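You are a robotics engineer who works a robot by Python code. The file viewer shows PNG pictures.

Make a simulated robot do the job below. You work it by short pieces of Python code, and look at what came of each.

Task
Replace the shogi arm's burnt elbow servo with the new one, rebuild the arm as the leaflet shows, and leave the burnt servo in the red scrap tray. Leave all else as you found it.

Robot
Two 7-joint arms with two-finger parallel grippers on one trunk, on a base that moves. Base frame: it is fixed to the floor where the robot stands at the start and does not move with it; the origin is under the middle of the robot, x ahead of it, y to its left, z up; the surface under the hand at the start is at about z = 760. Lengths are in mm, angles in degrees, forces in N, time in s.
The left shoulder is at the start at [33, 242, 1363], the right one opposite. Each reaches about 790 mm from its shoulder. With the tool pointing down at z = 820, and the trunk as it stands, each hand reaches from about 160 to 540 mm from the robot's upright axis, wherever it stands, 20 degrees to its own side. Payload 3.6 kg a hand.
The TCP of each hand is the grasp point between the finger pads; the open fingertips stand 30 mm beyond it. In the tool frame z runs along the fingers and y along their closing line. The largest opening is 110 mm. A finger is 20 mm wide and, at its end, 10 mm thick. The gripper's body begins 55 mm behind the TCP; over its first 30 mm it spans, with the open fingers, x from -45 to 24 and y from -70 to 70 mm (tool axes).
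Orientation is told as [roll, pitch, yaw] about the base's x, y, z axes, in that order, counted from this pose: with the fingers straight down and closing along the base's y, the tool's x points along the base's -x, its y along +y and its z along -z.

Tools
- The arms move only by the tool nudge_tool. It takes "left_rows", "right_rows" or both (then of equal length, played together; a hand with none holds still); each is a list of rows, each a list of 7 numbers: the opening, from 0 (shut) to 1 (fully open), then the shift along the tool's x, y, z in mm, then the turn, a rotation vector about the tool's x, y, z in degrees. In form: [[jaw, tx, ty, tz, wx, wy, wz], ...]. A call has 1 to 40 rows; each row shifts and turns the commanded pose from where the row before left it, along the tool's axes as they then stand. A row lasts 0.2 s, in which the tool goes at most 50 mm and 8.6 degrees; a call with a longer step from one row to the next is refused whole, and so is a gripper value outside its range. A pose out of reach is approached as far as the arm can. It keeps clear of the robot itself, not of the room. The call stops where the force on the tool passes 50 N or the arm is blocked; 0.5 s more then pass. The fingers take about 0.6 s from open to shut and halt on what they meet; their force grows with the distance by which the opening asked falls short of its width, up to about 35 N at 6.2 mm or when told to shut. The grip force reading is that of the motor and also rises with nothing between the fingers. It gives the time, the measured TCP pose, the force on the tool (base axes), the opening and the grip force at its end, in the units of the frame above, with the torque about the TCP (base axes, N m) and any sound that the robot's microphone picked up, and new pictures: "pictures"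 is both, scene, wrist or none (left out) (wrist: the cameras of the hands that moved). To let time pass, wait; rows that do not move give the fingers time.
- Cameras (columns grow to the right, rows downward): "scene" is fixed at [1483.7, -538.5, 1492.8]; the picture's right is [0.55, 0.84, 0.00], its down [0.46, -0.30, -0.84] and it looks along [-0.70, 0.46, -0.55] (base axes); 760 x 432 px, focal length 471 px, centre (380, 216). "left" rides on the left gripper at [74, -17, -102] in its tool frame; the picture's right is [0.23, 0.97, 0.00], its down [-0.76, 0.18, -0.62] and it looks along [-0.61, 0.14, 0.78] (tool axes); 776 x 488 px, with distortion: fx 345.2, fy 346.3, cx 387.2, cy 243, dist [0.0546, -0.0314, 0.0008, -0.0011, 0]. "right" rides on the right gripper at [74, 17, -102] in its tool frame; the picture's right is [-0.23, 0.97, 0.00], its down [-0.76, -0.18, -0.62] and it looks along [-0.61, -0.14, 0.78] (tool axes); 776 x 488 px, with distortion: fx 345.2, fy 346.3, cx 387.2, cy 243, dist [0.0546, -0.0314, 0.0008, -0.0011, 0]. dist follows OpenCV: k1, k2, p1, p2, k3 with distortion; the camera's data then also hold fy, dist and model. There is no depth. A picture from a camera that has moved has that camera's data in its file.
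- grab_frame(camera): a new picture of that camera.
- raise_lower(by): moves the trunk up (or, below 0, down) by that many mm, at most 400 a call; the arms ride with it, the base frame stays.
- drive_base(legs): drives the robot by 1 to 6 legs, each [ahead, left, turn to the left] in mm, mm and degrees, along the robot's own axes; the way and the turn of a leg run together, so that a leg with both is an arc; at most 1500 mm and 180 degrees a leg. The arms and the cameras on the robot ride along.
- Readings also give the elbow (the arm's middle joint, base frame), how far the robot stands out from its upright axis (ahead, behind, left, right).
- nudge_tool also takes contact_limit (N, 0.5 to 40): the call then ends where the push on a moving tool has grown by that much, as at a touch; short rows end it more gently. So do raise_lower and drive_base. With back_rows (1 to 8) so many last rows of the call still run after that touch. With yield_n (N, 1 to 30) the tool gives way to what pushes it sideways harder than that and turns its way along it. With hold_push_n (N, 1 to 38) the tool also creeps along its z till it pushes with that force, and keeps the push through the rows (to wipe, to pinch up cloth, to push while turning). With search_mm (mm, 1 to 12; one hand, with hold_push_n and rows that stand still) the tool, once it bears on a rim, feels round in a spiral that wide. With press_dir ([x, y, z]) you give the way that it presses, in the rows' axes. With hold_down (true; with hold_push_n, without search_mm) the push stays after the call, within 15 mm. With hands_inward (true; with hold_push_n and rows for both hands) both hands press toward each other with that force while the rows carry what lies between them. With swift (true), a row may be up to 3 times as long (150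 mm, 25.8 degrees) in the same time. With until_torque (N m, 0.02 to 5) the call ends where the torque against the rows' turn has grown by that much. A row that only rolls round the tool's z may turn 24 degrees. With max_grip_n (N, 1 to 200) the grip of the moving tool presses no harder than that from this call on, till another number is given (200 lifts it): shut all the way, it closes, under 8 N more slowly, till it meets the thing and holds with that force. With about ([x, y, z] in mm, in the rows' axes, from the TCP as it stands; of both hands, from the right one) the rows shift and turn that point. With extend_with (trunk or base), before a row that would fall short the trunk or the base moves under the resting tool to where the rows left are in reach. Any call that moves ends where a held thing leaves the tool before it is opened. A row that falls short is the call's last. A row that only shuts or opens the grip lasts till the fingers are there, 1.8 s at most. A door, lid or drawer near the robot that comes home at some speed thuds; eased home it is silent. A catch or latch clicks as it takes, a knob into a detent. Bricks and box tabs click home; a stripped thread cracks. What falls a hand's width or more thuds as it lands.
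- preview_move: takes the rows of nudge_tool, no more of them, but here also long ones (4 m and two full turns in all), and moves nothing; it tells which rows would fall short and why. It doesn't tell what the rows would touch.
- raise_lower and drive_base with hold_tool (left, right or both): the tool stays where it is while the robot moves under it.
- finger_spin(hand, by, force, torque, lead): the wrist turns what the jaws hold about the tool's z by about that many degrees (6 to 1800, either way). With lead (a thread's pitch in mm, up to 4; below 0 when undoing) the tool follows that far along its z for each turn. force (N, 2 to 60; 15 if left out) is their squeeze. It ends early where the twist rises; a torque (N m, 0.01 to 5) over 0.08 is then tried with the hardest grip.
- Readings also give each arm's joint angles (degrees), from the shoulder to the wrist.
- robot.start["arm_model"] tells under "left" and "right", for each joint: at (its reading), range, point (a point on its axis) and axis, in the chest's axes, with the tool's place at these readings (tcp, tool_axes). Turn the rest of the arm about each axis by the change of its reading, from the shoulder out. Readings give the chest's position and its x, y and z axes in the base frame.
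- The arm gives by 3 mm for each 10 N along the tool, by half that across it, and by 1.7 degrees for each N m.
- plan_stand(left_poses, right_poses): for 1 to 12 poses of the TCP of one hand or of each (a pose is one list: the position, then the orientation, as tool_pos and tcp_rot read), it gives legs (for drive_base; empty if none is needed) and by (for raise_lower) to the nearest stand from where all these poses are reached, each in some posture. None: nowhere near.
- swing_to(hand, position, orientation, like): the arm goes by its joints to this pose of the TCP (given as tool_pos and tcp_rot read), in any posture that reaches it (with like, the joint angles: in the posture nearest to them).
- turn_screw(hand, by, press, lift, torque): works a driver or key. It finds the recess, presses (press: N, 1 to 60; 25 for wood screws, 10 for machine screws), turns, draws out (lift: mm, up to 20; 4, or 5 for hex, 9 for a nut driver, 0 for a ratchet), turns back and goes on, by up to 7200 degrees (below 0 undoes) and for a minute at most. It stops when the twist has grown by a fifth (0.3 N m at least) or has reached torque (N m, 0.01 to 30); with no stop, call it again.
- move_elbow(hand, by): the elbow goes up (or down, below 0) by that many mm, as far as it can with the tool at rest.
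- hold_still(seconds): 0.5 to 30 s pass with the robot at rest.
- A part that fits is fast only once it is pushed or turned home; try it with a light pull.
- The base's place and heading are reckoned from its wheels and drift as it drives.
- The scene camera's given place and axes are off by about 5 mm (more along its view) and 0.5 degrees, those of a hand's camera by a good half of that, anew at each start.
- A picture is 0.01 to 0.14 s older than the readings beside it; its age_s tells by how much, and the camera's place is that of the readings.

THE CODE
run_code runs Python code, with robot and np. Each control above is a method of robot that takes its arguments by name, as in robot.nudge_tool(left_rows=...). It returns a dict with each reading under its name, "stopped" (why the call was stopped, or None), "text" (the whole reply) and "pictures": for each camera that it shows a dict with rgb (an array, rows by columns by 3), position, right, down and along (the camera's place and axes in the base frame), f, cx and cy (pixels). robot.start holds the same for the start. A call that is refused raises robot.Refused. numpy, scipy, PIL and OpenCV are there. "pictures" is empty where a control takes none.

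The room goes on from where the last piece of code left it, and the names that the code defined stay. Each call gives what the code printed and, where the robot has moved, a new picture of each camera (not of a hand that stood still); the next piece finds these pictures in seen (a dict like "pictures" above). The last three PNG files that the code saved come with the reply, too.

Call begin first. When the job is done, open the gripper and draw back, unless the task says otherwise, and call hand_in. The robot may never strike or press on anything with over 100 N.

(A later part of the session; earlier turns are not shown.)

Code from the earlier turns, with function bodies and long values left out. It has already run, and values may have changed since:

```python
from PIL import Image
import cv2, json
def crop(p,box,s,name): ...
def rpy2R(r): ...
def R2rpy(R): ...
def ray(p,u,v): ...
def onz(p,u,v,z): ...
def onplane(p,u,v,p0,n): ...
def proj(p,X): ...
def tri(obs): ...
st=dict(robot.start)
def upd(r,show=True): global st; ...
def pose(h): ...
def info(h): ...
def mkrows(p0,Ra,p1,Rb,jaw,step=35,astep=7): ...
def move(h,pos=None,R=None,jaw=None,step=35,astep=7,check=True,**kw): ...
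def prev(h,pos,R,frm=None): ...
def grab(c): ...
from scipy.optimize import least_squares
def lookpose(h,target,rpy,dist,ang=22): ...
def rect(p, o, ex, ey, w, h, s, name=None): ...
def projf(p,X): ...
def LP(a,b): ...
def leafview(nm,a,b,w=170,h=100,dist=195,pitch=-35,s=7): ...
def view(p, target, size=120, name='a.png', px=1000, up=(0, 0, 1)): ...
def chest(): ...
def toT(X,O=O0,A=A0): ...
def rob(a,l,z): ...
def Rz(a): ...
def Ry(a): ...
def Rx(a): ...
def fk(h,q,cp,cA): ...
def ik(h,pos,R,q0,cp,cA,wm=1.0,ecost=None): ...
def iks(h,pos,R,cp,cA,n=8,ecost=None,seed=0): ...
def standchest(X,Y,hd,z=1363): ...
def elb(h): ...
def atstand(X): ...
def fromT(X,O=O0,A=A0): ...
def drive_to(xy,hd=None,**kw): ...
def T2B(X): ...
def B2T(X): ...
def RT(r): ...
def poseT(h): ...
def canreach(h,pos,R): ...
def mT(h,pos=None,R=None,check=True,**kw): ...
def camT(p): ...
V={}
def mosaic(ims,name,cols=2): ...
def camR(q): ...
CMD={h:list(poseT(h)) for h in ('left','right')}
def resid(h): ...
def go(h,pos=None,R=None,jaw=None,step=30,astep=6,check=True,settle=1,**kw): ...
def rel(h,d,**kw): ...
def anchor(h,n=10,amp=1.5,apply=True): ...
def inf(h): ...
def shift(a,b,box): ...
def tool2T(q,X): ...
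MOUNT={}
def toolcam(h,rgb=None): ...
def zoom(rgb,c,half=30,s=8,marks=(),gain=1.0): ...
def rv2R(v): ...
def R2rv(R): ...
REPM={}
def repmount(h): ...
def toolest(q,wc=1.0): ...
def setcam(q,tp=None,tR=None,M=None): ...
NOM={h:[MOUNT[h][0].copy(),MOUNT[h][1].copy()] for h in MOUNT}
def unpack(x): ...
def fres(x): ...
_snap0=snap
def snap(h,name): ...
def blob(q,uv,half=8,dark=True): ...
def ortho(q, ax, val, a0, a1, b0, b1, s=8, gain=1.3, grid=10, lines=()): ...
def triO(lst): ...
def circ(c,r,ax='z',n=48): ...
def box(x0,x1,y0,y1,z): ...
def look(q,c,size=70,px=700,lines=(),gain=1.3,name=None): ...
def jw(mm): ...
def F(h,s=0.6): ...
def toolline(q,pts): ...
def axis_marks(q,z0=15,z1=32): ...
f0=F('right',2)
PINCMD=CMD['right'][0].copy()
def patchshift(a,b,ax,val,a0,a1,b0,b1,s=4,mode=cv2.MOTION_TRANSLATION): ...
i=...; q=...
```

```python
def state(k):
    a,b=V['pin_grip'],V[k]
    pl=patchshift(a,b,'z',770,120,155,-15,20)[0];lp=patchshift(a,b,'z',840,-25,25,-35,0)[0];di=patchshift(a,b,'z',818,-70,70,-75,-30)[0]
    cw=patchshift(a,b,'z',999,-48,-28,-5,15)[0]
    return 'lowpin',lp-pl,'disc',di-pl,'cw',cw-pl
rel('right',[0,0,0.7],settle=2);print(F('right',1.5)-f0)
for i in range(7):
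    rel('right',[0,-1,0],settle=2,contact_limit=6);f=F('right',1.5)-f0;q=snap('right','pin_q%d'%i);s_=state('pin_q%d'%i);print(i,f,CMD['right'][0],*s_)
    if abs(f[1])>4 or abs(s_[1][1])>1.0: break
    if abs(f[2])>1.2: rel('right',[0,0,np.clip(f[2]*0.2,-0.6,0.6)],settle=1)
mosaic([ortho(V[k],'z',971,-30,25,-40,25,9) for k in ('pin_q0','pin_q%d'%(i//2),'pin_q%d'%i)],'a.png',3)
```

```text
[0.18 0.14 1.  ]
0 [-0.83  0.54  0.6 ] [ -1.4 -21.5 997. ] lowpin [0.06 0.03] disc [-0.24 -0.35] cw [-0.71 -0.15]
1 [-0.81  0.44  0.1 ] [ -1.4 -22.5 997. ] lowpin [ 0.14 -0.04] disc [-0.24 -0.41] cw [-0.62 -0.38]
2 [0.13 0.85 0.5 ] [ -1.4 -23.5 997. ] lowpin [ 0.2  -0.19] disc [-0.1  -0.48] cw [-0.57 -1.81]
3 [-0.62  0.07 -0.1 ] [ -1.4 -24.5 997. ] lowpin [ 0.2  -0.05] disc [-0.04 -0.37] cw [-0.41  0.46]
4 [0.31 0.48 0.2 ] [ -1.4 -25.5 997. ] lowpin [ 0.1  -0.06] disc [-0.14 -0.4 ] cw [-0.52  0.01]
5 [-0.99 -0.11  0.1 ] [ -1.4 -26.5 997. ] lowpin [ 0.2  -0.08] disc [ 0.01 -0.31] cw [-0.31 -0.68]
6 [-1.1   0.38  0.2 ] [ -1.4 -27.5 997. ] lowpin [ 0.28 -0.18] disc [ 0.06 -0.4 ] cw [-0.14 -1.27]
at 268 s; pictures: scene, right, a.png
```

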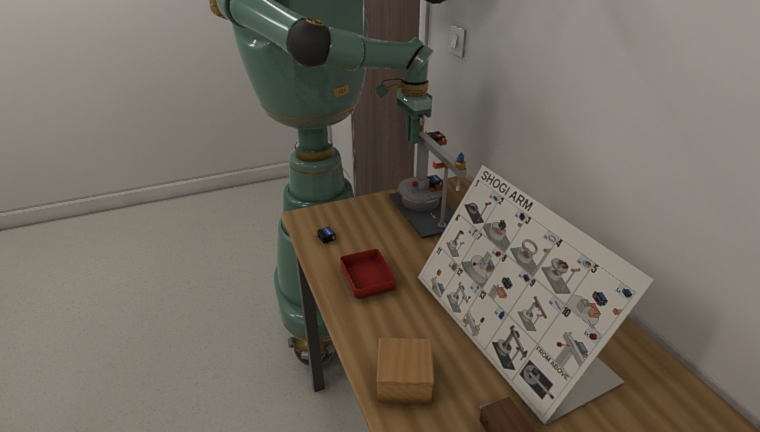

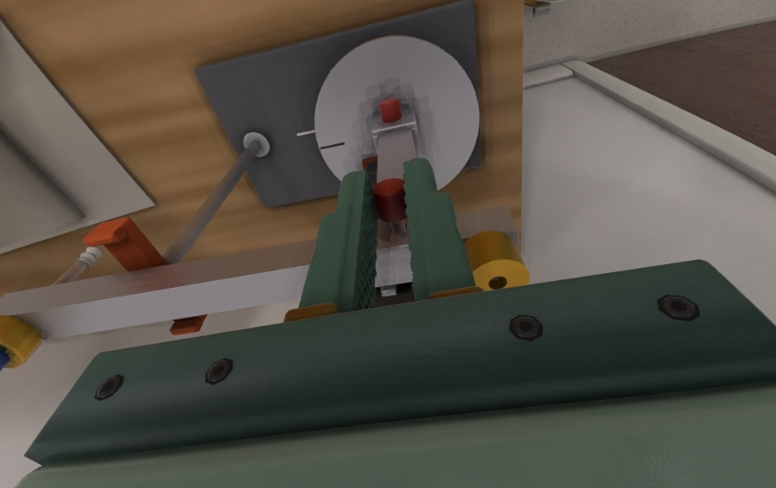

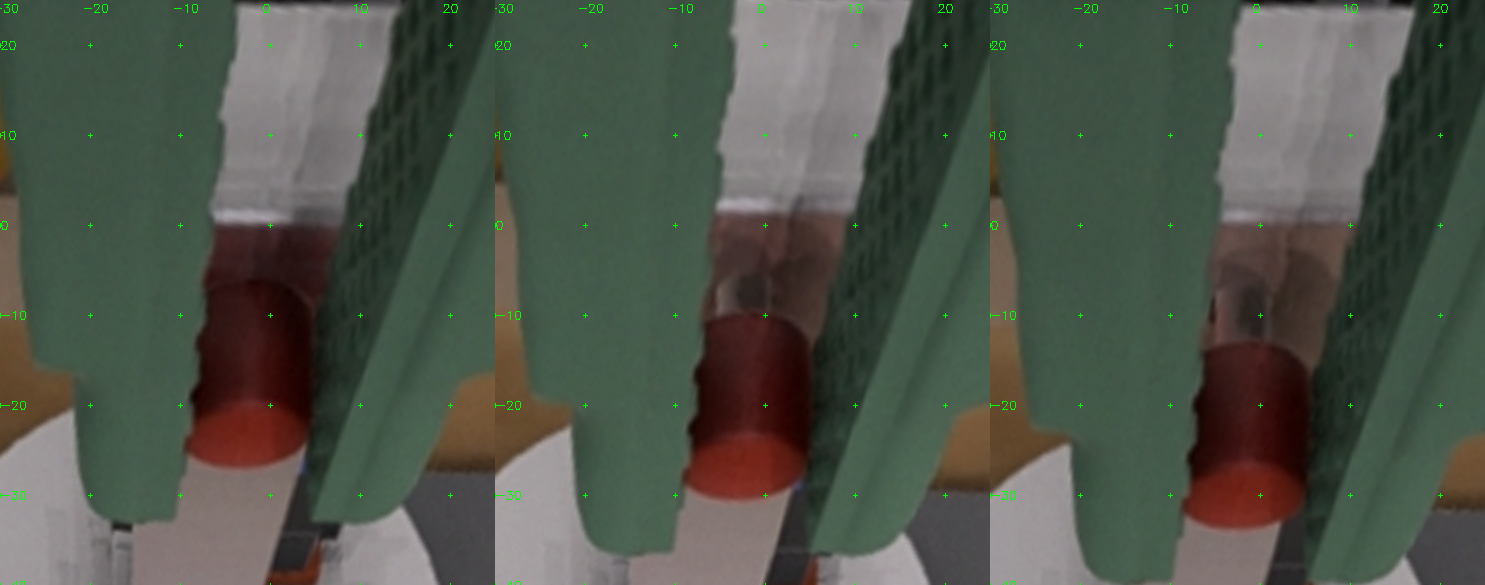

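```python
ks=[]
for i in range(7):
    rel('right',[0,-2.5,0],step=1.25,settle=2,contact_limit=4);f=F('right',1)-f0;q=snap('right','pin_r%d'%i);ks.append('pin_r%d'%i);s_=state(ks[-1]);print(i,f,CMD['right'][0],q['ep'],*s_)
    if abs(f[1])>3 or abs(s_[1][1])>1.0: break
    if abs(f[2])>1.2: rel('right',[0,0,np.clip(f[2]*0.2,-0.6,0.6)],settle=1)
mosaic([ortho(V[k],'z',971,-22,18,-50,10,10) for k in ks],'a.png',4)
```

```text
0 [-0.05  0.71  0.2 ] [ -1.4 -30.  997. ] [ -2.34 -30.5  997.07] lowpin [ 0.06 -0.08] disc [-0.06 -0.42] cw [-0.48 -0.89]
1 [0.43 0.4  0.5 ] [ -1.4 -32.5 997. ] [ -2.13 -32.45 997.03] lowpin [ 0.53 -0.01] disc [ 0.41 -0.26] cw [ 0.24 -1.13]
2 [-1.58  0.68  0.7 ] [ -1.4 -35.  997. ] [ -1.78 -35.05 997.17] lowpin [0.13 0.18] disc [ 0.11 -0.29] cw [-0.08 -1.07]
3 [0.43 0.4  0.  ] [ -1.4 -37.5 997. ] [ -1.81 -37.49 997.  ] lowpin [0.21 0.14] disc [ 0.1  -0.38] cw [-0.84 -3.42]
4 [0.06 0.22 1.3 ] [ -1.4 -40.  997. ] [ -2.45 -39.11 997.63] lowpin [0.07 0.08] disc [-0.   -0.45] cw [-2.35 -5.24]
Traceback (most recent call last):
  File "code47", line 4, in <module>
    rel('right',[0,-2.5,0],step=1.25,settle=2,contact_limit=4);f=F('right',1)-f0;q=snap('right','pin_r%d'%i);ks.append('pin_r%d'%i);s_=state(ks[-1]);print(i,f,CMD['right'][0],q['ep'],*s_)
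                                                                                                                                       ~~~~~^^^^^^^^
  File "code46", line 5, in state
    cw=patchshift(a,b,'z',999,-48,-28,-5,15)[0]
       ~~~~~~~~~~^^^^^^^^^^^^^^^^^^^^^^^^^^^
  File "code44", line 8, in patchshift
    cc,W=cv2.findTransformECC(g(a),g(b),W,mode,(3,200,1e-6),None,1)
         ~~~~~~~~~~~~~~~~~~~~^^^^^^^^^^^^^^^^^^^^^^^^^^^^^^^^^^^^^^
cv2.error: OpenCV(4.12.0) /io/opencv/modules/video/src/ecc.cpp:589: error: (-7:Iterations do not converge) The algorithm stopped before its convergence. The correlation is going to be minimized. Images may be uncorrelated or non-overlapped in function 'findTransformECC'
at 282 s; pictures: scene, right
```

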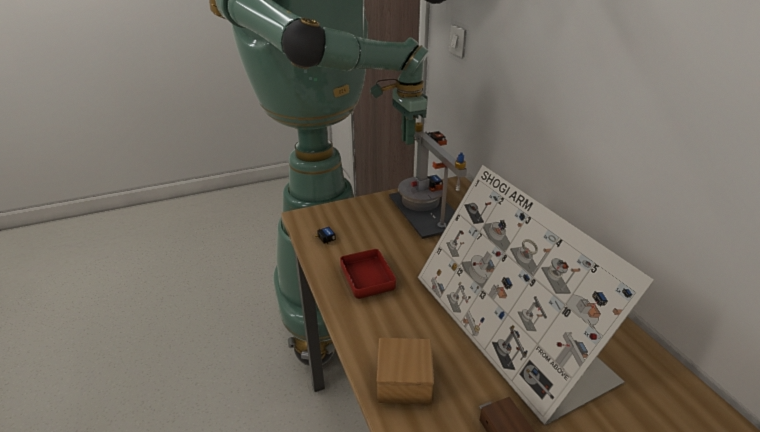

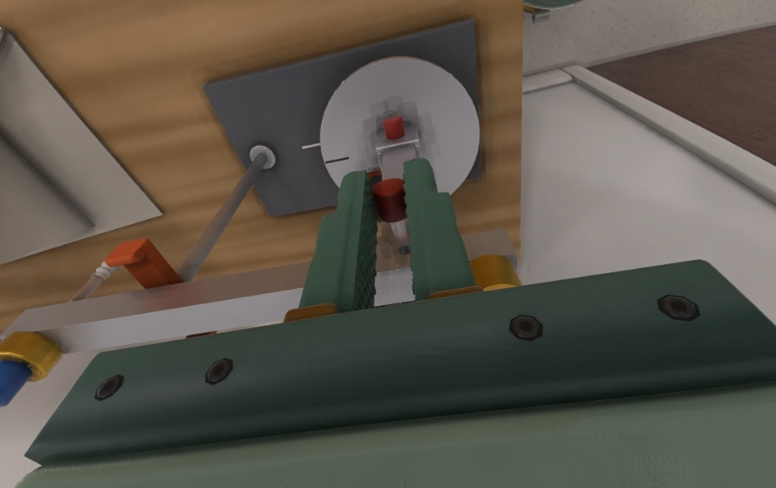

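```python
print(F('right',1)-f0);inf('right')
mosaic([ortho(V[k],'z',971,-22,18,-50,10,11) for k in ks],'a.png',3)
```

```text
[-0.2   0.47  0.4 ]
right cmd [ -1.4  -42.5  997.26] [ 0.  0. 90.] res [-1.2  0.6  1.  -0.2 -0.   0.1] F [0.3 0.3 0.2] Tq [ 14. -17.   0.] gap 13.4 grip 21.6 el [  69. -312. 1260.] q [  83   13 -102   94  106  -91   48]
at 283 s; pictures: scene, a.png
```

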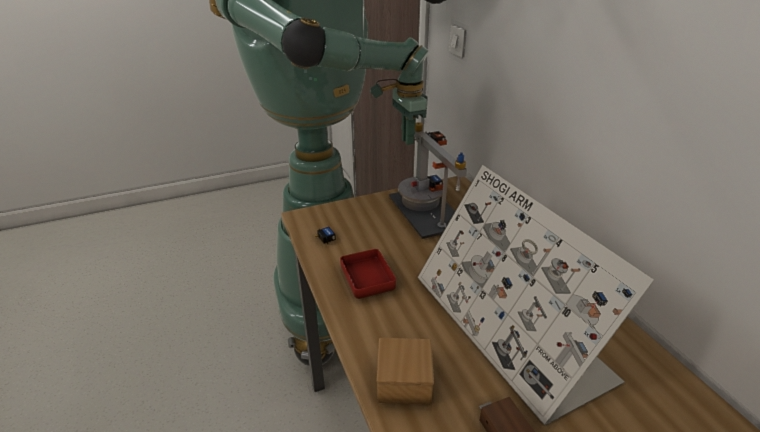

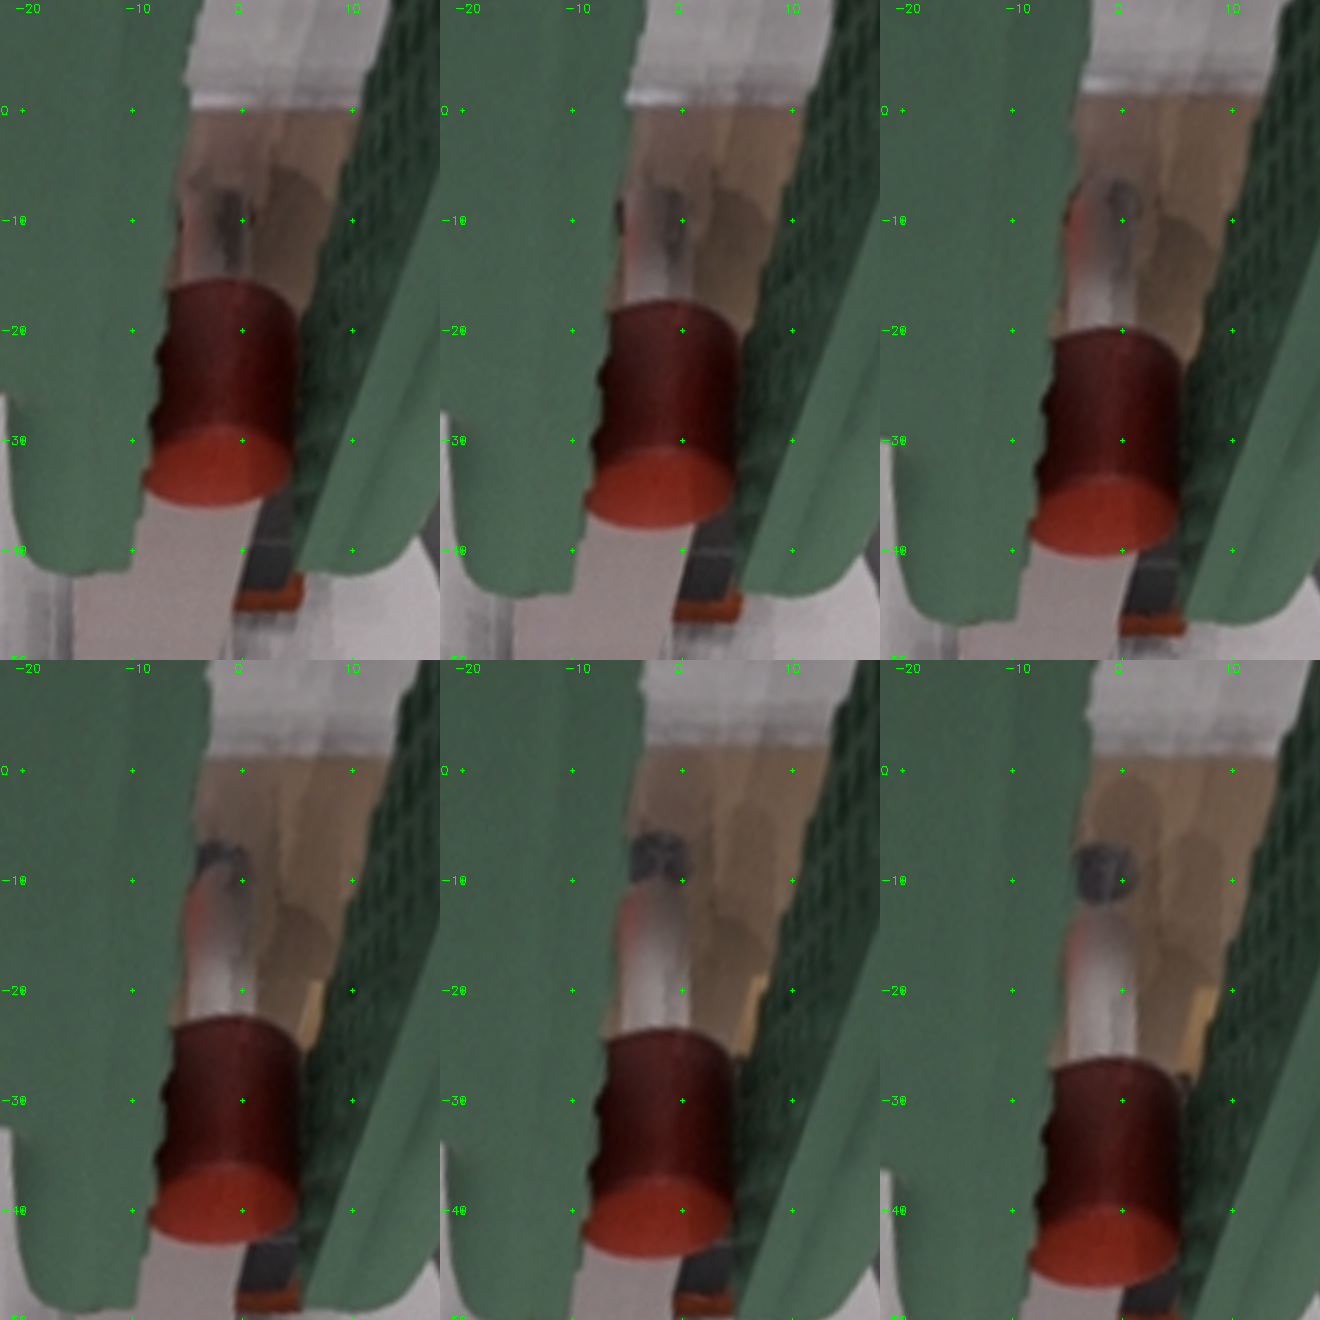

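```python
PINOUT=CMD['right'][0].copy()
rel('right',[0,-20,0],step=10);snap('right','pin_far')
go('right',[-10,-170,990],step=25);inf('right')
go('right',[-10,-180,830],step=25);inf('right')
go('right',[-10,-180,801],step=10,settle=2,contact_limit=5);inf('right')
def touchdown(h,zmin,thr=1.3,dz=0.8,fb=None):
    fb=F(h,1.5) if fb is None else fb
    while CMD[h][0][2]-dz>=zmin-1e-6:
        rel(h,[0,0,-dz],settle=1);f=F(h,0.8)-fb;print('  z %.1f'%CMD[h][0][2],f)
        if f[2]>thr: return True
        if np.abs(f[:2]).max()>4: print('side force');return False
    return False
print(touchdown('right',788));snap('right','pin_down');inf('right')
```

```text
right cmd [ -10. -170.  990.] [ 0.  0. 90.] res [-1.6 -0.6 -1.5 -0.3  0.1  0.1] F [ 0.5  0.6 -0.4] Tq [  4. -20. -30.] gap 13.4 grip 21.7 el [  88. -428. 1265.] q [  83   35 -107  120   97  -89   53]
right cmd [ -10. -180.  830.] [ 0.  0. 90.] res [-0.6  1.1 -2.1 -0.2 -0.   0.1] F [ 0.2 -0.3  0.5] Tq [ -8. -12. -10.] gap 13.4 grip 21.9 el [  53. -419. 1168.] q [  62   30 -110   98   74  -73   40]
STOPPED: stopped in row 3 (right hand): the held thing left the tool; the commanded pose is now the measured one
CHAIN BROKEN t: 288.3
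left_tool_pos: [771.2, 205.2, 1410.5]
left_tcp_rot: [0.0, -45.1, -12.2]
left_force: [0.7, -0.2, 0.1]
left_torque: [0.0, 0.0, -0.02]
left_finger_gap: 110.1
left_grip_force: 0.0
left_joint angles: [88.6, -12.9, -16.5, 61.6, 63.1, -123.2, 48.3]
left_elbow: [459.4, 291.6, 1328.2]
right_tool_pos: [524.3, 5.6, 813.4]
right_tcp_rot: [0.0, 0.3, 77.8]
right_force: [0.7, 0.1, -0.2]
right_torque: [0.0, -0.02, 0.02]
right_finger_gap: 0.2
right_grip_force: 0.0
right_joint angles: [60.3, 28.4, -110.1, 95.1, 73.3, -71.8, 38.9]
right_elbow: [529.1, -240.1, 1159.9]
right joints allow a turn about the tool's z of: [140.0, -220.0]
trunk travel left (down, up): [-437.0, 326.0]
robot x, y, heading: [166.1, 45.5, 15.0]
stands out: [678.0, 321.0, 306.0, 439.0]
chest position: [186.9, 48.7, 1324.3]
chest axes: [[0.9647, 0.2579, -0.0531], [-0.2583, 0.9661, 0.0001], [0.0514, 0.0136, 0.9986]]
stopped in row 3 (right hand): the held thing left the tool; the commanded pose is now the measured one
right cmd [ -10.86 -178.82  813.4 ] [ 0.   0.3 90.1] res [0. 0. 0. 0. 0. 0.] F [ 0.7  0.2 -0.2] Tq [  4. -20.  20.] gap 0.2 grip 0.0 el [  46. -418. 1160.] q [  60   28 -110   95   73  -72   39]
  z 812.6 [-0.02  1.02  0.7 ]
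  z 811.8 [0.4  0.49 0.6 ]
  z 811.0 [0.67 0.65 0.8 ]
  z 810.2 [ 0.24  0.76 -0.3 ]
  z 809.4 [ 0.94  1.33 -0.9 ]
  z 808.6 [0.44 0.3  0.3 ]
  z 807.8 [ 0.93 -0.52 -0.3 ]
  z 807.0 [ 0.56  0.22 -0.4 ]
  z 806.2 [0.3  0.47 0.4 ]
  z 805.4 [ 0.75  0.77 -0.5 ]
  z 804.6 [0.18 0.55 0.1 ]
  z 803.8 [0.5  1.44 0.1 ]
  z 803.0 [0.62 0.44 0.1 ]
  z 802.2 [1.41 1.02 0.4 ]
  z 801.4 [ 0.76  0.26 -0.7 ]
  z 800.6 [ 1.35 -0.12  0.  ]
  z 799.8 [ 1.04 -0.08  0.4 ]
  z 799.0 [ 0.64  0.34 -0.4 ]
  z 798.2 [0.46 0.71 0.7 ]
  z 797.4 [ 0.62  1.36 -0.1 ]
  z 796.6 [0.94 0.82 0.2 ]
  z 795.8 [ 0.65 -0.17  1.1 ]
  z 795.0 [0.57 0.63 0.3 ]
  z 794.2 [0.98 1.13 0.1 ]
  z 793.4 [0.51 0.   0.  ]
  z 792.6 [0.89 0.6  0.4 ]
  z 791.8 [ 0.47  1.12 -0.1 ]
  z 791.0 [1.27 1.19 0.1 ]
  z 790.2 [1.09 1.56 0.4 ]
  z 789.4 [1.37 1.22 1.7 ]
True
right cmd [ -10.86 -178.82  789.4 ] [ 0.   0.3 90.1] res [-0.6 -0.3  0.8  0.1  0.   0. ] F [0.7 0.4 1.6] Tq [ 55. -19.   0.] gap 0.2 grip 0.2 el [  39. -413. 1146.] q [  58   27 -110   90   71  -69   36]
at 332 s; pictures: scene, right
```

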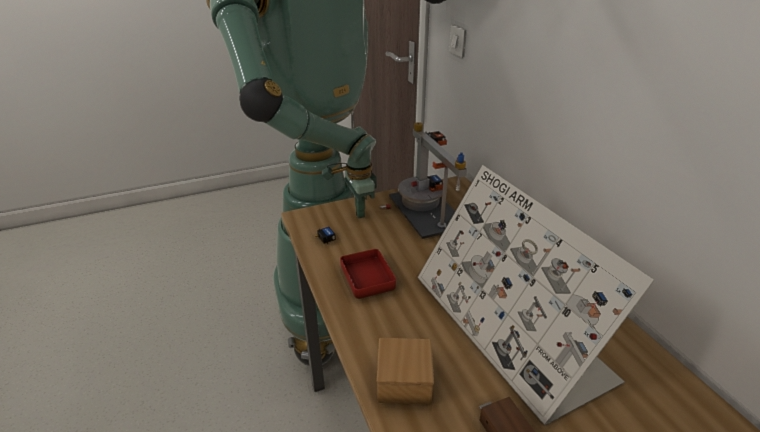

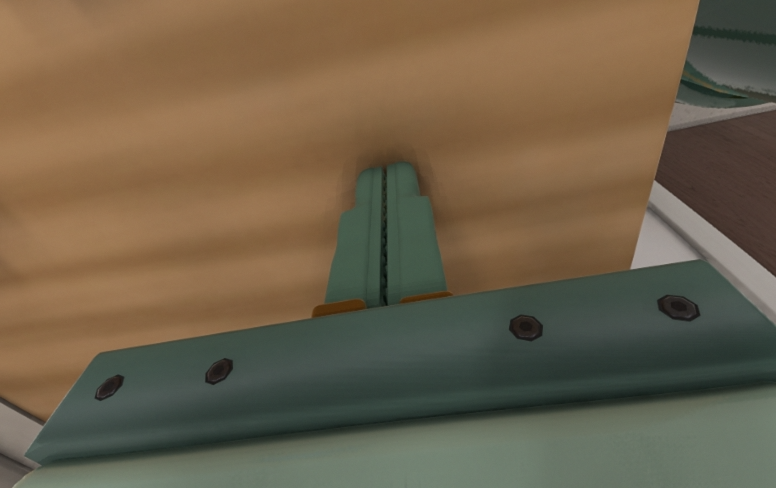

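```python
_go0=go
def go(h,*a,allow_stop=False,**kw):
    r=_go0(h,*a,**kw)
    if r['stopped'] and not allow_stop: raise RuntimeError('stopped: '+r['stopped'])
    return r
go('right',[-10,-180,860],[0,0,90],step=15,jaw=jw(50),settle=3);anchor('right',10)
go('right',[-10,-150,870],[0,0,90],settle=3);q=snap('right','lost0');inf('right')
def tv(q): 
    t=toolcam(q['hand'],q['rgb']);return t
mosaic([zoom(V[k]['rgb'],(390,210),45,5,gain=1.6) for k in ('pin_grip','pin_q6','pin_r5','pin_far')],'a.png',4)
crop(grab('scene'),(340,180,420,240),10,'b.png')
```

```text
anchor mean [-0.5  -0.6  -0.16  0.06  0.11  0.08] sd [0.86 0.45 0.61 0.08 0.09 0.12]
right cmd [ -10. -150.  870.] [ 0.  0. 90.] res [ 1.1 -0.2  0.5 -0.   0.3  0.2] F [-0.1  0.7  0.7] Tq [-32.  54.  30.] gap 50.1 grip 0.1 el [  59. -401. 1188.] q [  66   27 -107  101   82  -80   43]
at 341 s; pictures: scene, right, a.png, b.png
```

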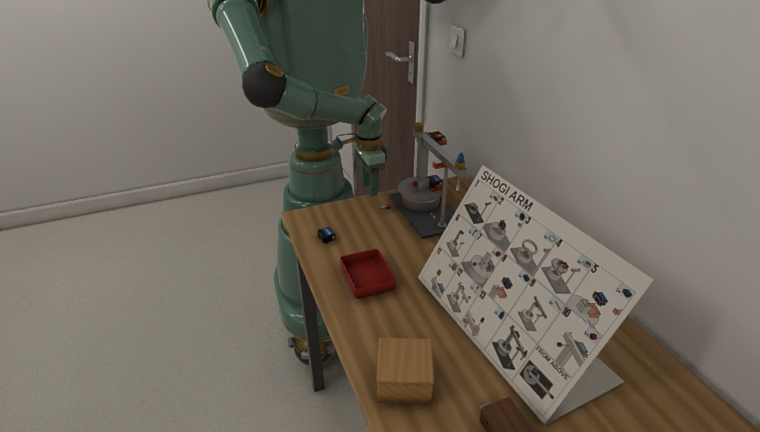

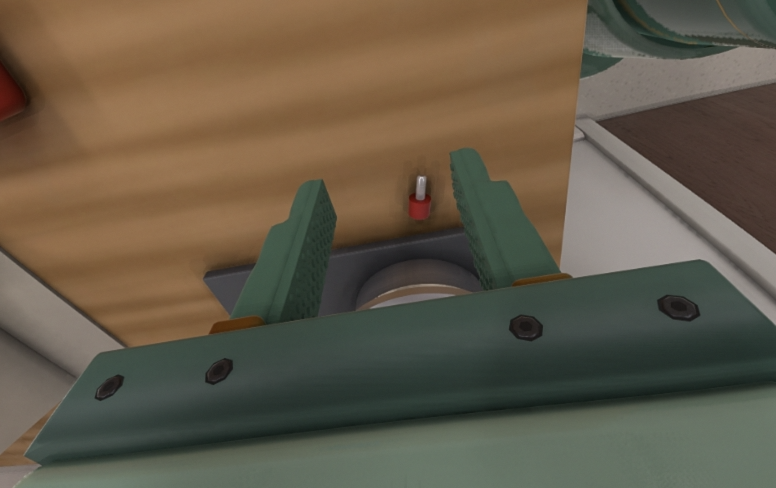

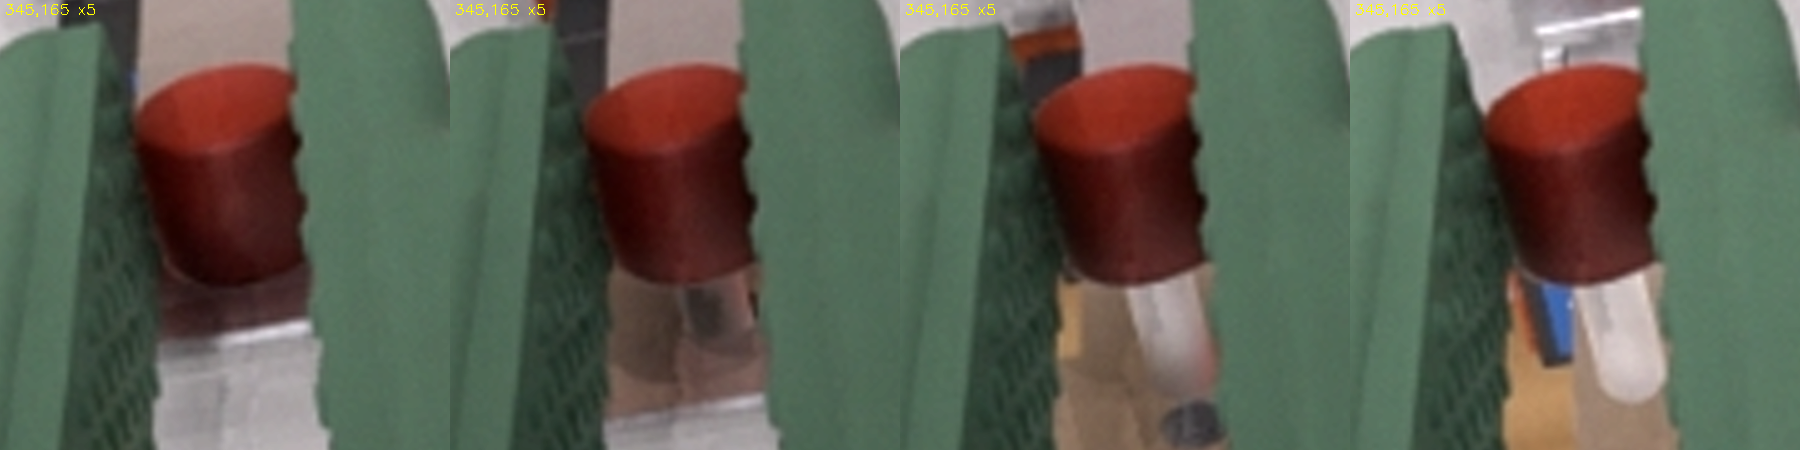

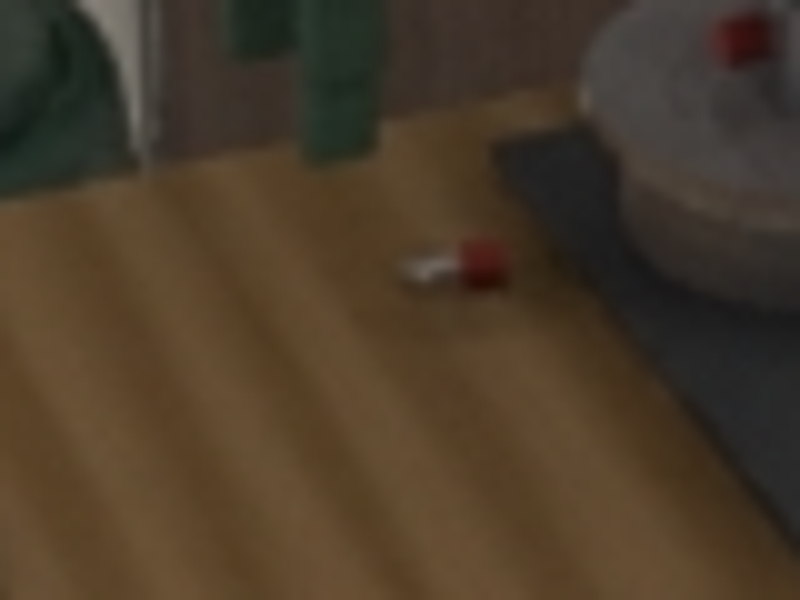

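```python
print(onz(q,420,207,767),onz(q,421,176,767))
go('right',[-10,-200,960],[0,-10,90],jaw=1);go('right',[0,-200,1040],[0,-40,90]);inf('right')
cp,cA=chest();q0=np.array(st['left_joint angles'])
for X,rp in (([77,4,984],[0,-25,0]),([77,4,1100],[0,-25,0]),([140,50,1250],[0,-25,0]),([140,70,1380],[0,-25,0]),([150,70,1400],[0,-30,0]),([170,80,1410],[0,-35,0]),([77,4,984],[0,-35,0])):
    qq,e,el,mg=ik('left',T2B(X),RT(rp),q0,cp,cA,ecost=lambda e:max(0,B2T(e)[1]-85)*0.1);print(X,rp,np.round(qq),round(e,1),B2T(el),round(mg))
```

```text
[-18.68 -89.82 767.  ] [ -23.03 -112.84  767.  ]
right cmd [   0. -200. 1040.] [ -0. -40.  90.] res [ 0.5 -0.1 -0.2  0.  -0.2  0.1] F [-0.6  0.4 -0.2] Tq [ 3. 31. 10.] gap 109.8 grip 0.0 el [  21. -602. 1259.] q [ 68  68 -96 137  63 -45  27]
[77, 4, 984] [0, -25, 0] [  36.    0.  -42.   88.   50. -107.   52.] 0.0 [-268.53   85.13 1073.27] 23
[77, 4, 1100] [0, -25, 0] [  45.   -3.  -37.   97.   69. -135.   69.] 0.0 [-227.34   85.25 1107.87] 20
[140, 50, 1250] [0, -25, 0] [  70.  -11.  -24.   74.   81. -148.   69.] 0.0 [-153.13   85.54 1229.23] 12
[140, 70, 1380] [0, -25, 0] [  91.  -13.  -17.   57.   94. -160.   76.] 0.0 [-138.86   85.97 1342.18] 4
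[150, 70, 1400] [0, -30, 0] [  93.  -13.  -17.   56.   85. -149.   67.] 0.0 [-139.43   85.68 1350.66] 10
[170, 80, 1410] [0, -35, 0] [  94.  -13.  -15.   53.   72. -135.   54.] 0.0 [-140.09   85.55 1357.48] 10
[77, 4, 984] [0, -35, 0] [ 30.   3. -42.  94.  39. -95.  47.] 0.0 [-296.89   85.1  1055.66] 26
at 344 s; pictures: scene, right
```

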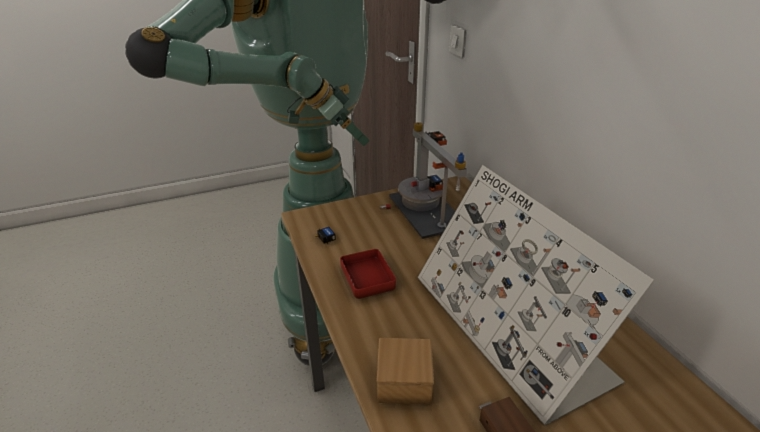

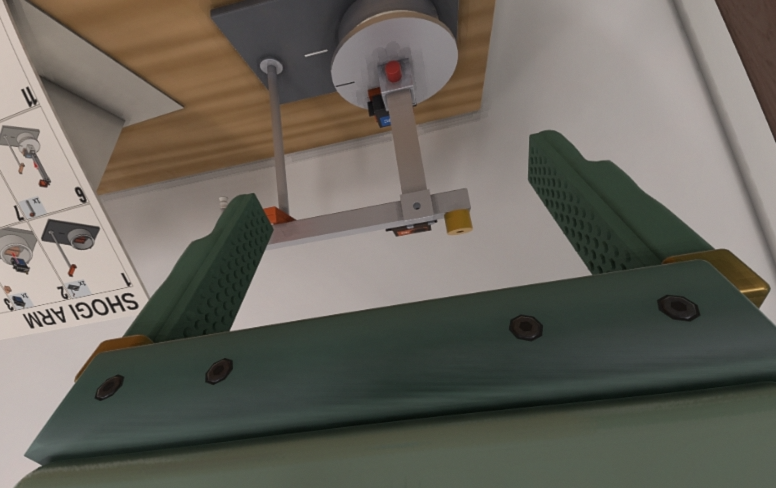

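```python
RVIEW=([10,-75,995],[0,-60,85])
go('right',[10,-110,1020],[0,-48,88]);inf('right')
go('right',*RVIEW,settle=3);inf('right');q=snap('right','side_ref');print(q['position'])
Image.fromarray(ortho(q,'y',-9,-60,70,935,1015,9)).save('a.png')
go('right',[0,-170,1030],[0,-45,88]);inf('right')
CMD['left']=list(poseT('left'))
go('left',[170,40,1290],[0,-35,0]);go('left',[120,10,1160],[0,-25,0]);inf('left');anchor('left',14)
go('left',[100,4,1110],[0,-22,0],settle=3);inf('left')
ims=[]
for j in (1.0,0.6,0.3):
    go('left',jaw=j,settle=5);q=_snap0('left','lg%d'%(j*100));g=q['gap'];print(g)
    for sy in (-1,1):
        uv=projf(toolcam('left'),[[10,sy*(g/2+1),30],[-10,sy*(g/2+1),30]])
        ims.append(zoom(q['rgb'],uv.mean(0),35,7,uv,1.5))
mosaic([ims[i] for i in (0,2,4,1,3,5)],'b.png',3)
```

```text
right cmd [  10. -110. 1020.] [ -0. -48.  88.] res [ 0.2 -1.8  0.2 -0.1  0.  -0.2] F [-0.3  1.   0.1] Tq [ 10.   2. -30.] gap 109.8 grip 0.0 el [  49. -530. 1208.] q [ 62  52 -91 125  49 -41  38]
right cmd [ 10. -75. 995.] [  0. -60.  85.] res [ 2.3 -1.   0.7 -0.  -0.3 -0.2] F [-0.4  0.4 -0.1] Tq [ 16. -27.   0.] gap 109.8 grip 0.1 el [  21. -522. 1150.] q [ 46  46 -82 117  26 -30  42]
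[ -13.16 -193.61  984.22]
right cmd [   0. -170. 1030.] [ -0. -45.  88.] res [ 1.9 -0.6 -0.9  0.3 -0.2 -0. ] F [ 0.2 -0.4 -0.8] Tq [22. -6. 20.] gap 109.8 grip 0.2 el [  30. -585. 1235.] q [ 62  63 -92 134  52 -41  34]
left cmd [ 120.   10. 1160.] [  0. -25.   0.] res [-1.  -0.4 -0.1 -0.1 -0.3 -0. ] F [-0.5  1.  -0.6] Tq [  3.  31. -20.] gap 110.1 grip 0.0 el [-186.   79. 1158.] q [  56   -8  -34   86   73 -138   69]
anchor mean [-0.64  0.39 -0.45 -0.03  0.11  0.02] sd [0.63 0.82 0.82 0.07 0.12 0.12]
left cmd [ 100.    4. 1110.] [  0. -22.   0.] res [-1.3  0.   0.8  0.2 -0.2 -0. ] F [-0.2  0.2  0.1] Tq [37. 18. 30.] gap 110.1 grip 0.1 el [-204.   80. 1129.] q [  50   -6  -37   89   72 -137   69]
110.1
66.3
33.0
at 365 s; pictures: scene, right, left, a.png, b.png
```

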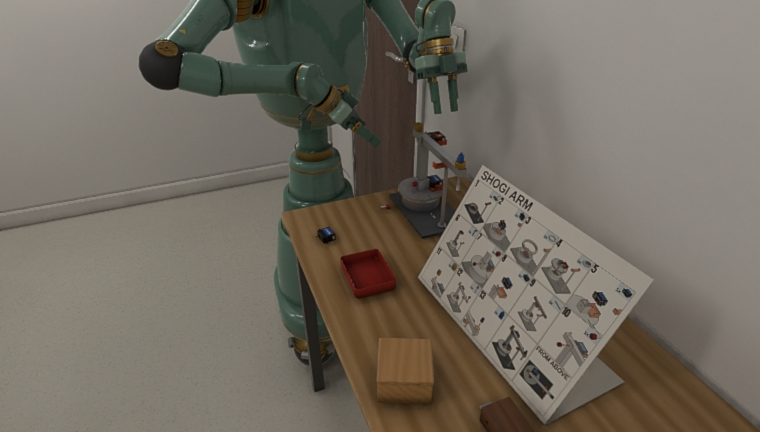

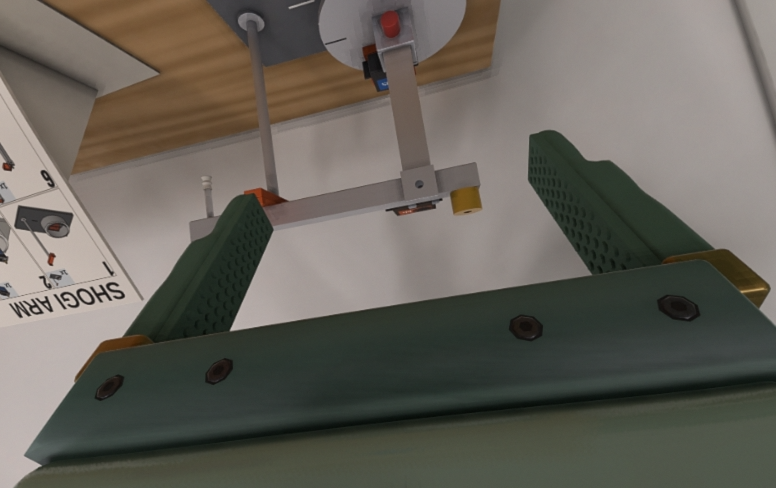

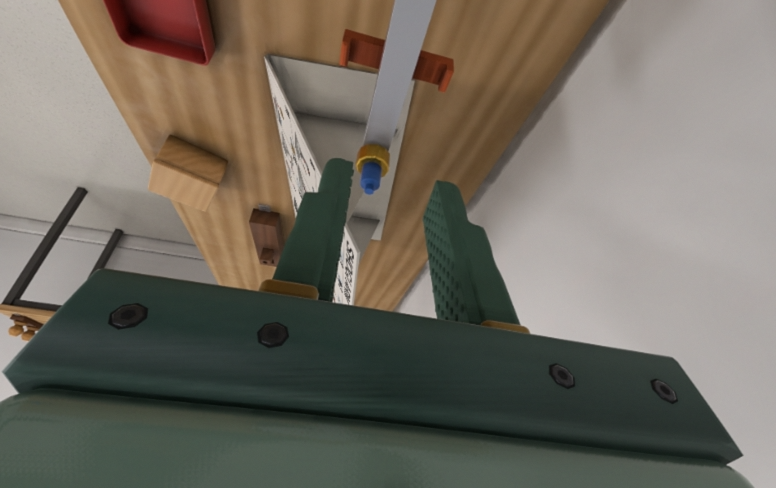

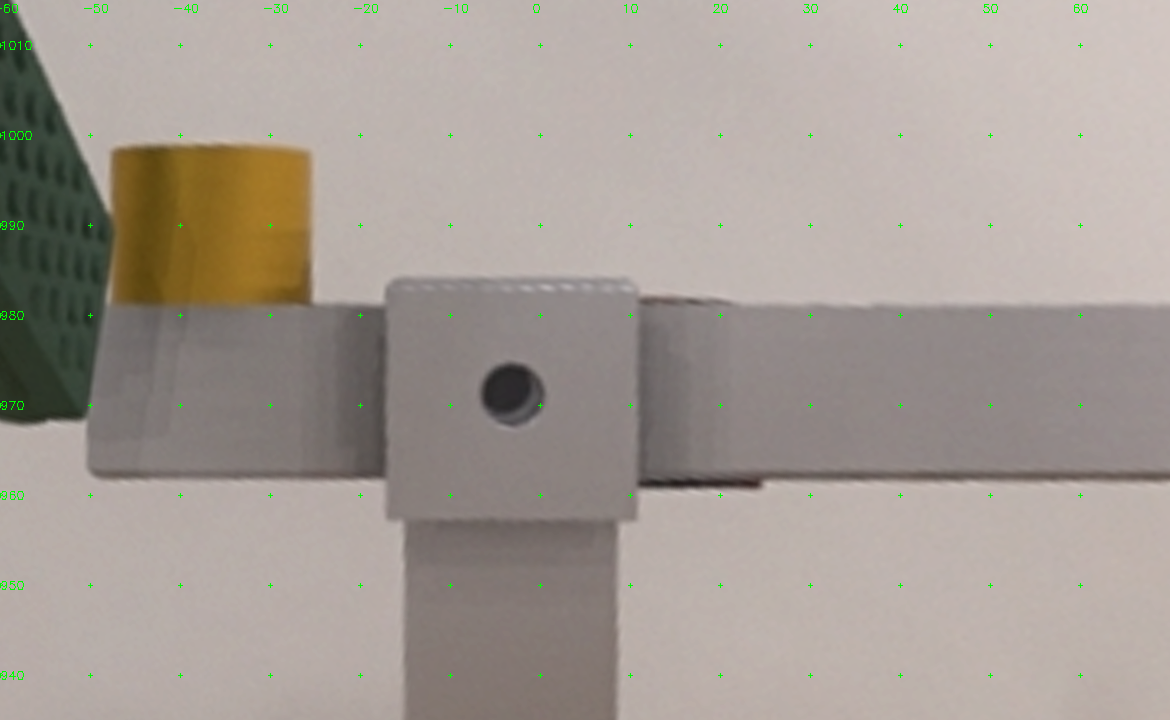

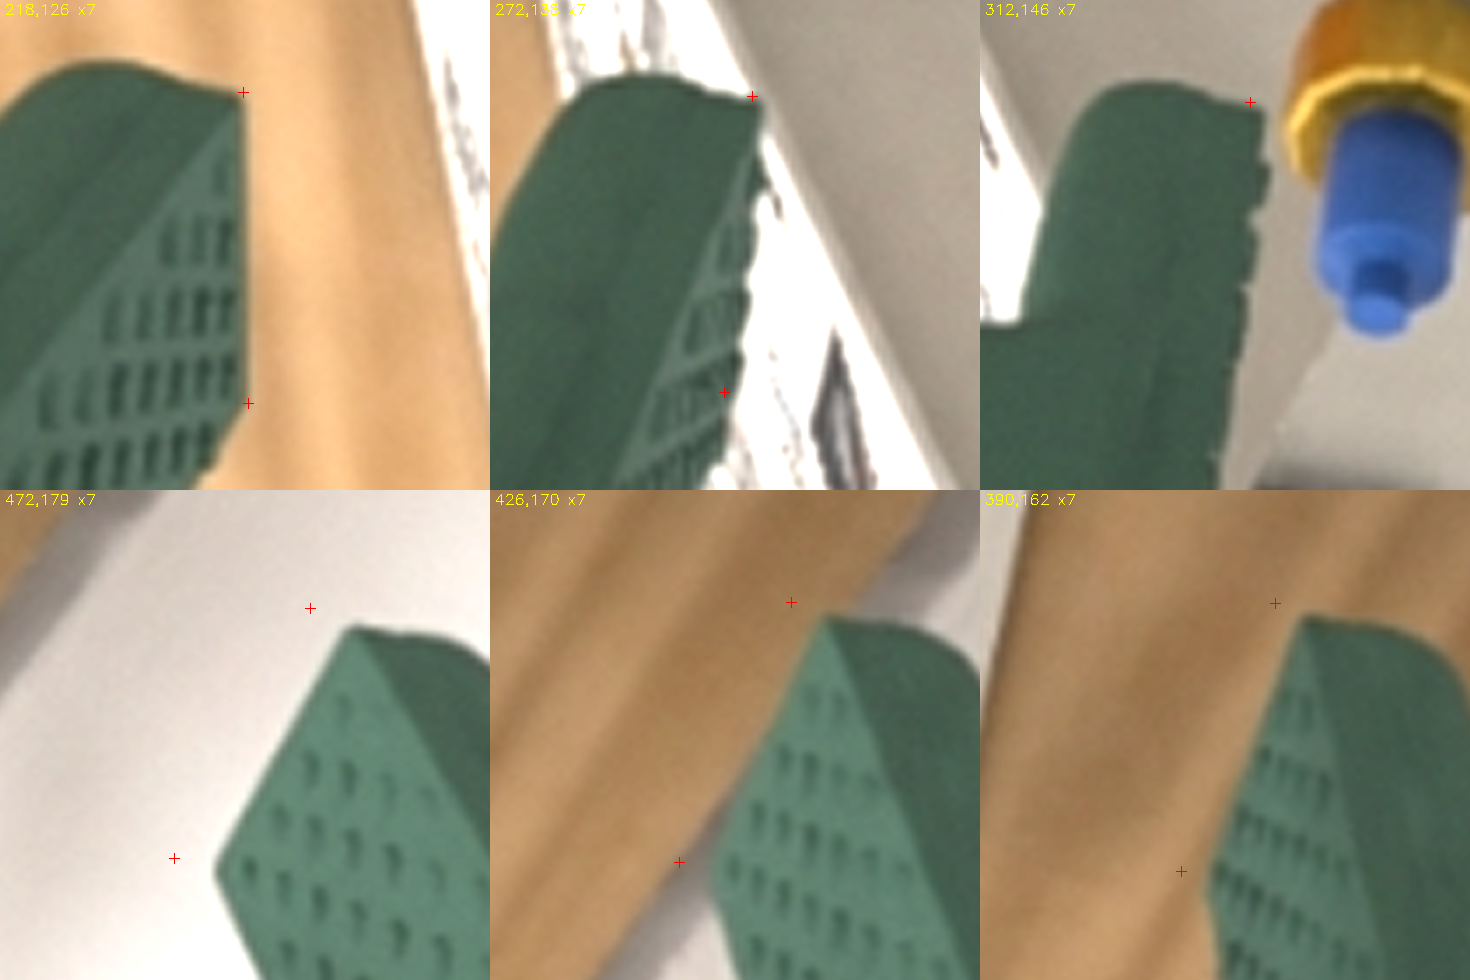

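```python
lo=[(110.1,1,-1,0,5),(110.1,-1,-1,-1,2),(110.1,1,1,40,16),(110.1,-1,1,39,14),(66.3,1,-1,10,5),(66.3,1,1,31,12),(66.3,-1,1,29,12),(33,1,-1,15,6),(33,1,1,27,10)]
uvs=np.array([projf(toolcam('left'),[10*sx,sy*(g/2+1),30])[0]+np.array([du,dv])/7 for g,sx,sy,du,dv in lo]);X3=np.array([[9.75*sx,sy*(g/2+1),29.8] for g,sx,sy,_,_ in lo])
def fl(x):
    MOUNT['left']=[NOM['left'][0]+x[:3],rv2R(x[3:])@NOM['left'][1]]
    return np.r_[((projf(toolcam('left'),X3)-uvs)/0.4).ravel(),x[:3]/3,x[3:]/0.3]
s=least_squares(fl,np.zeros(6));print(s.x,np.abs(fl(s.x)[:18]).max()*0.4)
REPM['left']=[NOM['left'][0].copy(),NOM['left'][1].copy()]
go('left',jaw=jw(44),settle=2)
RG=rpy2R([0,-22,-0.4]);zd=RG[:,2];FG=np.array([83,3.6,971])-zd*14;print(FG)
for i,dz in enumerate((100,80,60,45)):
    go('left',FG+[0,0,dz],RG,step=12,settle=2,contact_limit=5);snap('left','lf%d'%i)
repmount('left')
for i in range(4): setcam(V['lf%d'%i])
inf('left');print(V['lf3']['ep']-V['lf3']['tp'])
mosaic([ortho(V[k],'z',981,50,230,-30,40,7) for k in ('lf0','lf3')],'a.png',1)
snap('right','rf0');
```

```text
[-1.71 -0.54  2.94  0.18  0.07 -0.04] 0.28161343417013995
[ 77.76   3.64 983.98]
7 [  74.31  -16.98 -102.91] [0.57 0.77 0.83] [-0.25 -0.06  0.05]
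left cmd [  77.76    3.64 1028.98] [  0.  -22.   -0.4] res [ 0.6  0.6 -0.2  0.2 -0.1 -0.1] F [-0.4  0.4 -0.4] Tq [-14.  17. -50.] gap 44.1 grip 0.0 el [-245.   92. 1090.] q [  41   -1  -42   91   61 -121   60]
[ 0.47 -0.01 -0.31]
at 372 s; pictures: scene, left, a.png
```

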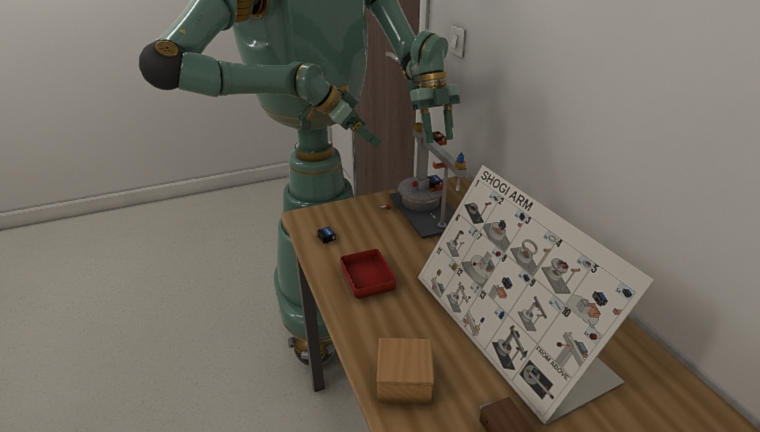

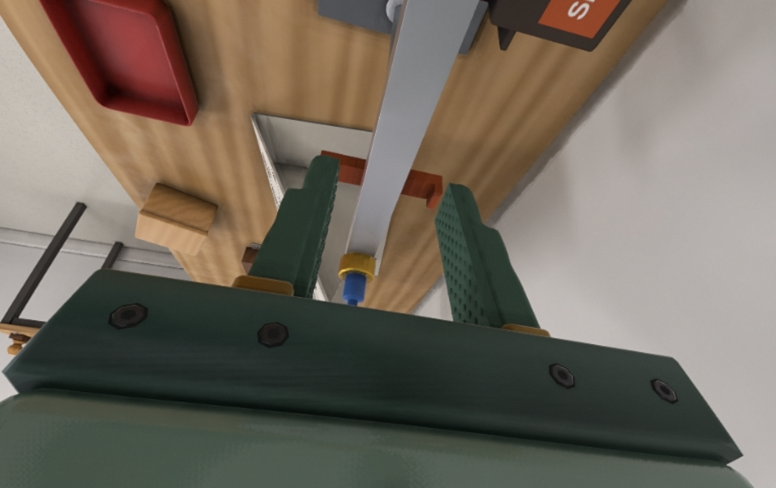

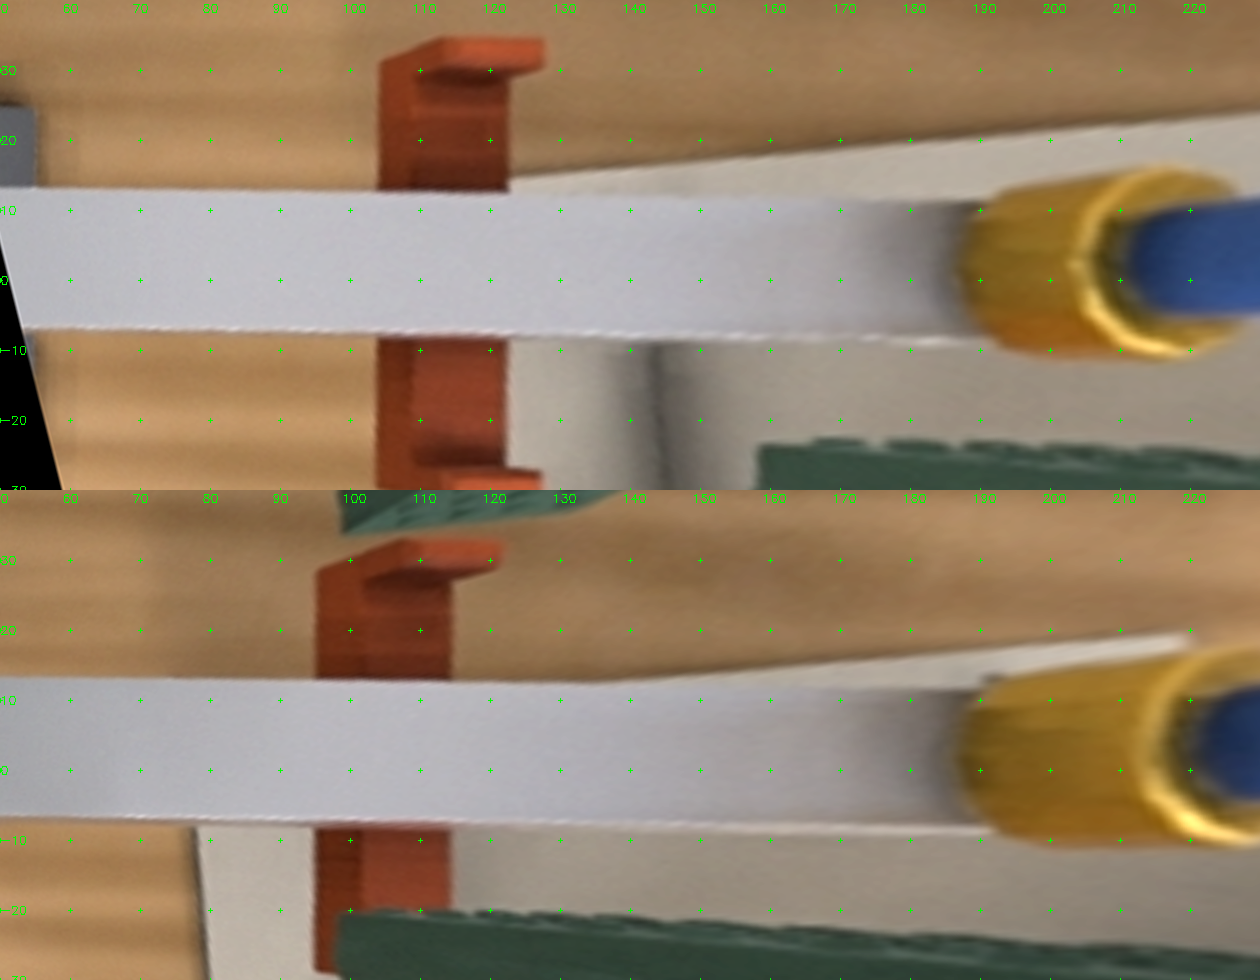

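```python
RG=rpy2R([0,-22,-0.8]);FG=np.array([83,2.95,971])-RG[:,2]*14
go('left',FG+[0,0,15],RG,step=8,settle=2,contact_limit=4);snap('right','rf1')
go('left',FG,RG,jaw=jw(32),step=5,settle=3,contact_limit=4);q=snap('left','lf4');inf('left');print(q['ep']);snap('right','rf2')
Image.fromarray(ortho(q,'z',981,30,200,-25,30,7)).save('a.png')
look(V['rf2'],[30,0,1000],220,1000,name='b.png');
```

```text
left cmd [ 77.76   3.02 983.98] [  0.  -22.   -0.8] res [ 0.5 -0.3 -1.2  0.2 -0.1  0.3] F [ 0.8  0.1 -0.2] Tq [-20.  -4.  10.] gap 32.1 grip 0.1 el [-255.   94. 1084.] q [  39    1  -45   86   54 -110   55]
[ 78.18   2.74 982.77]
at 375 s; pictures: scene, left, a.png, b.png
```

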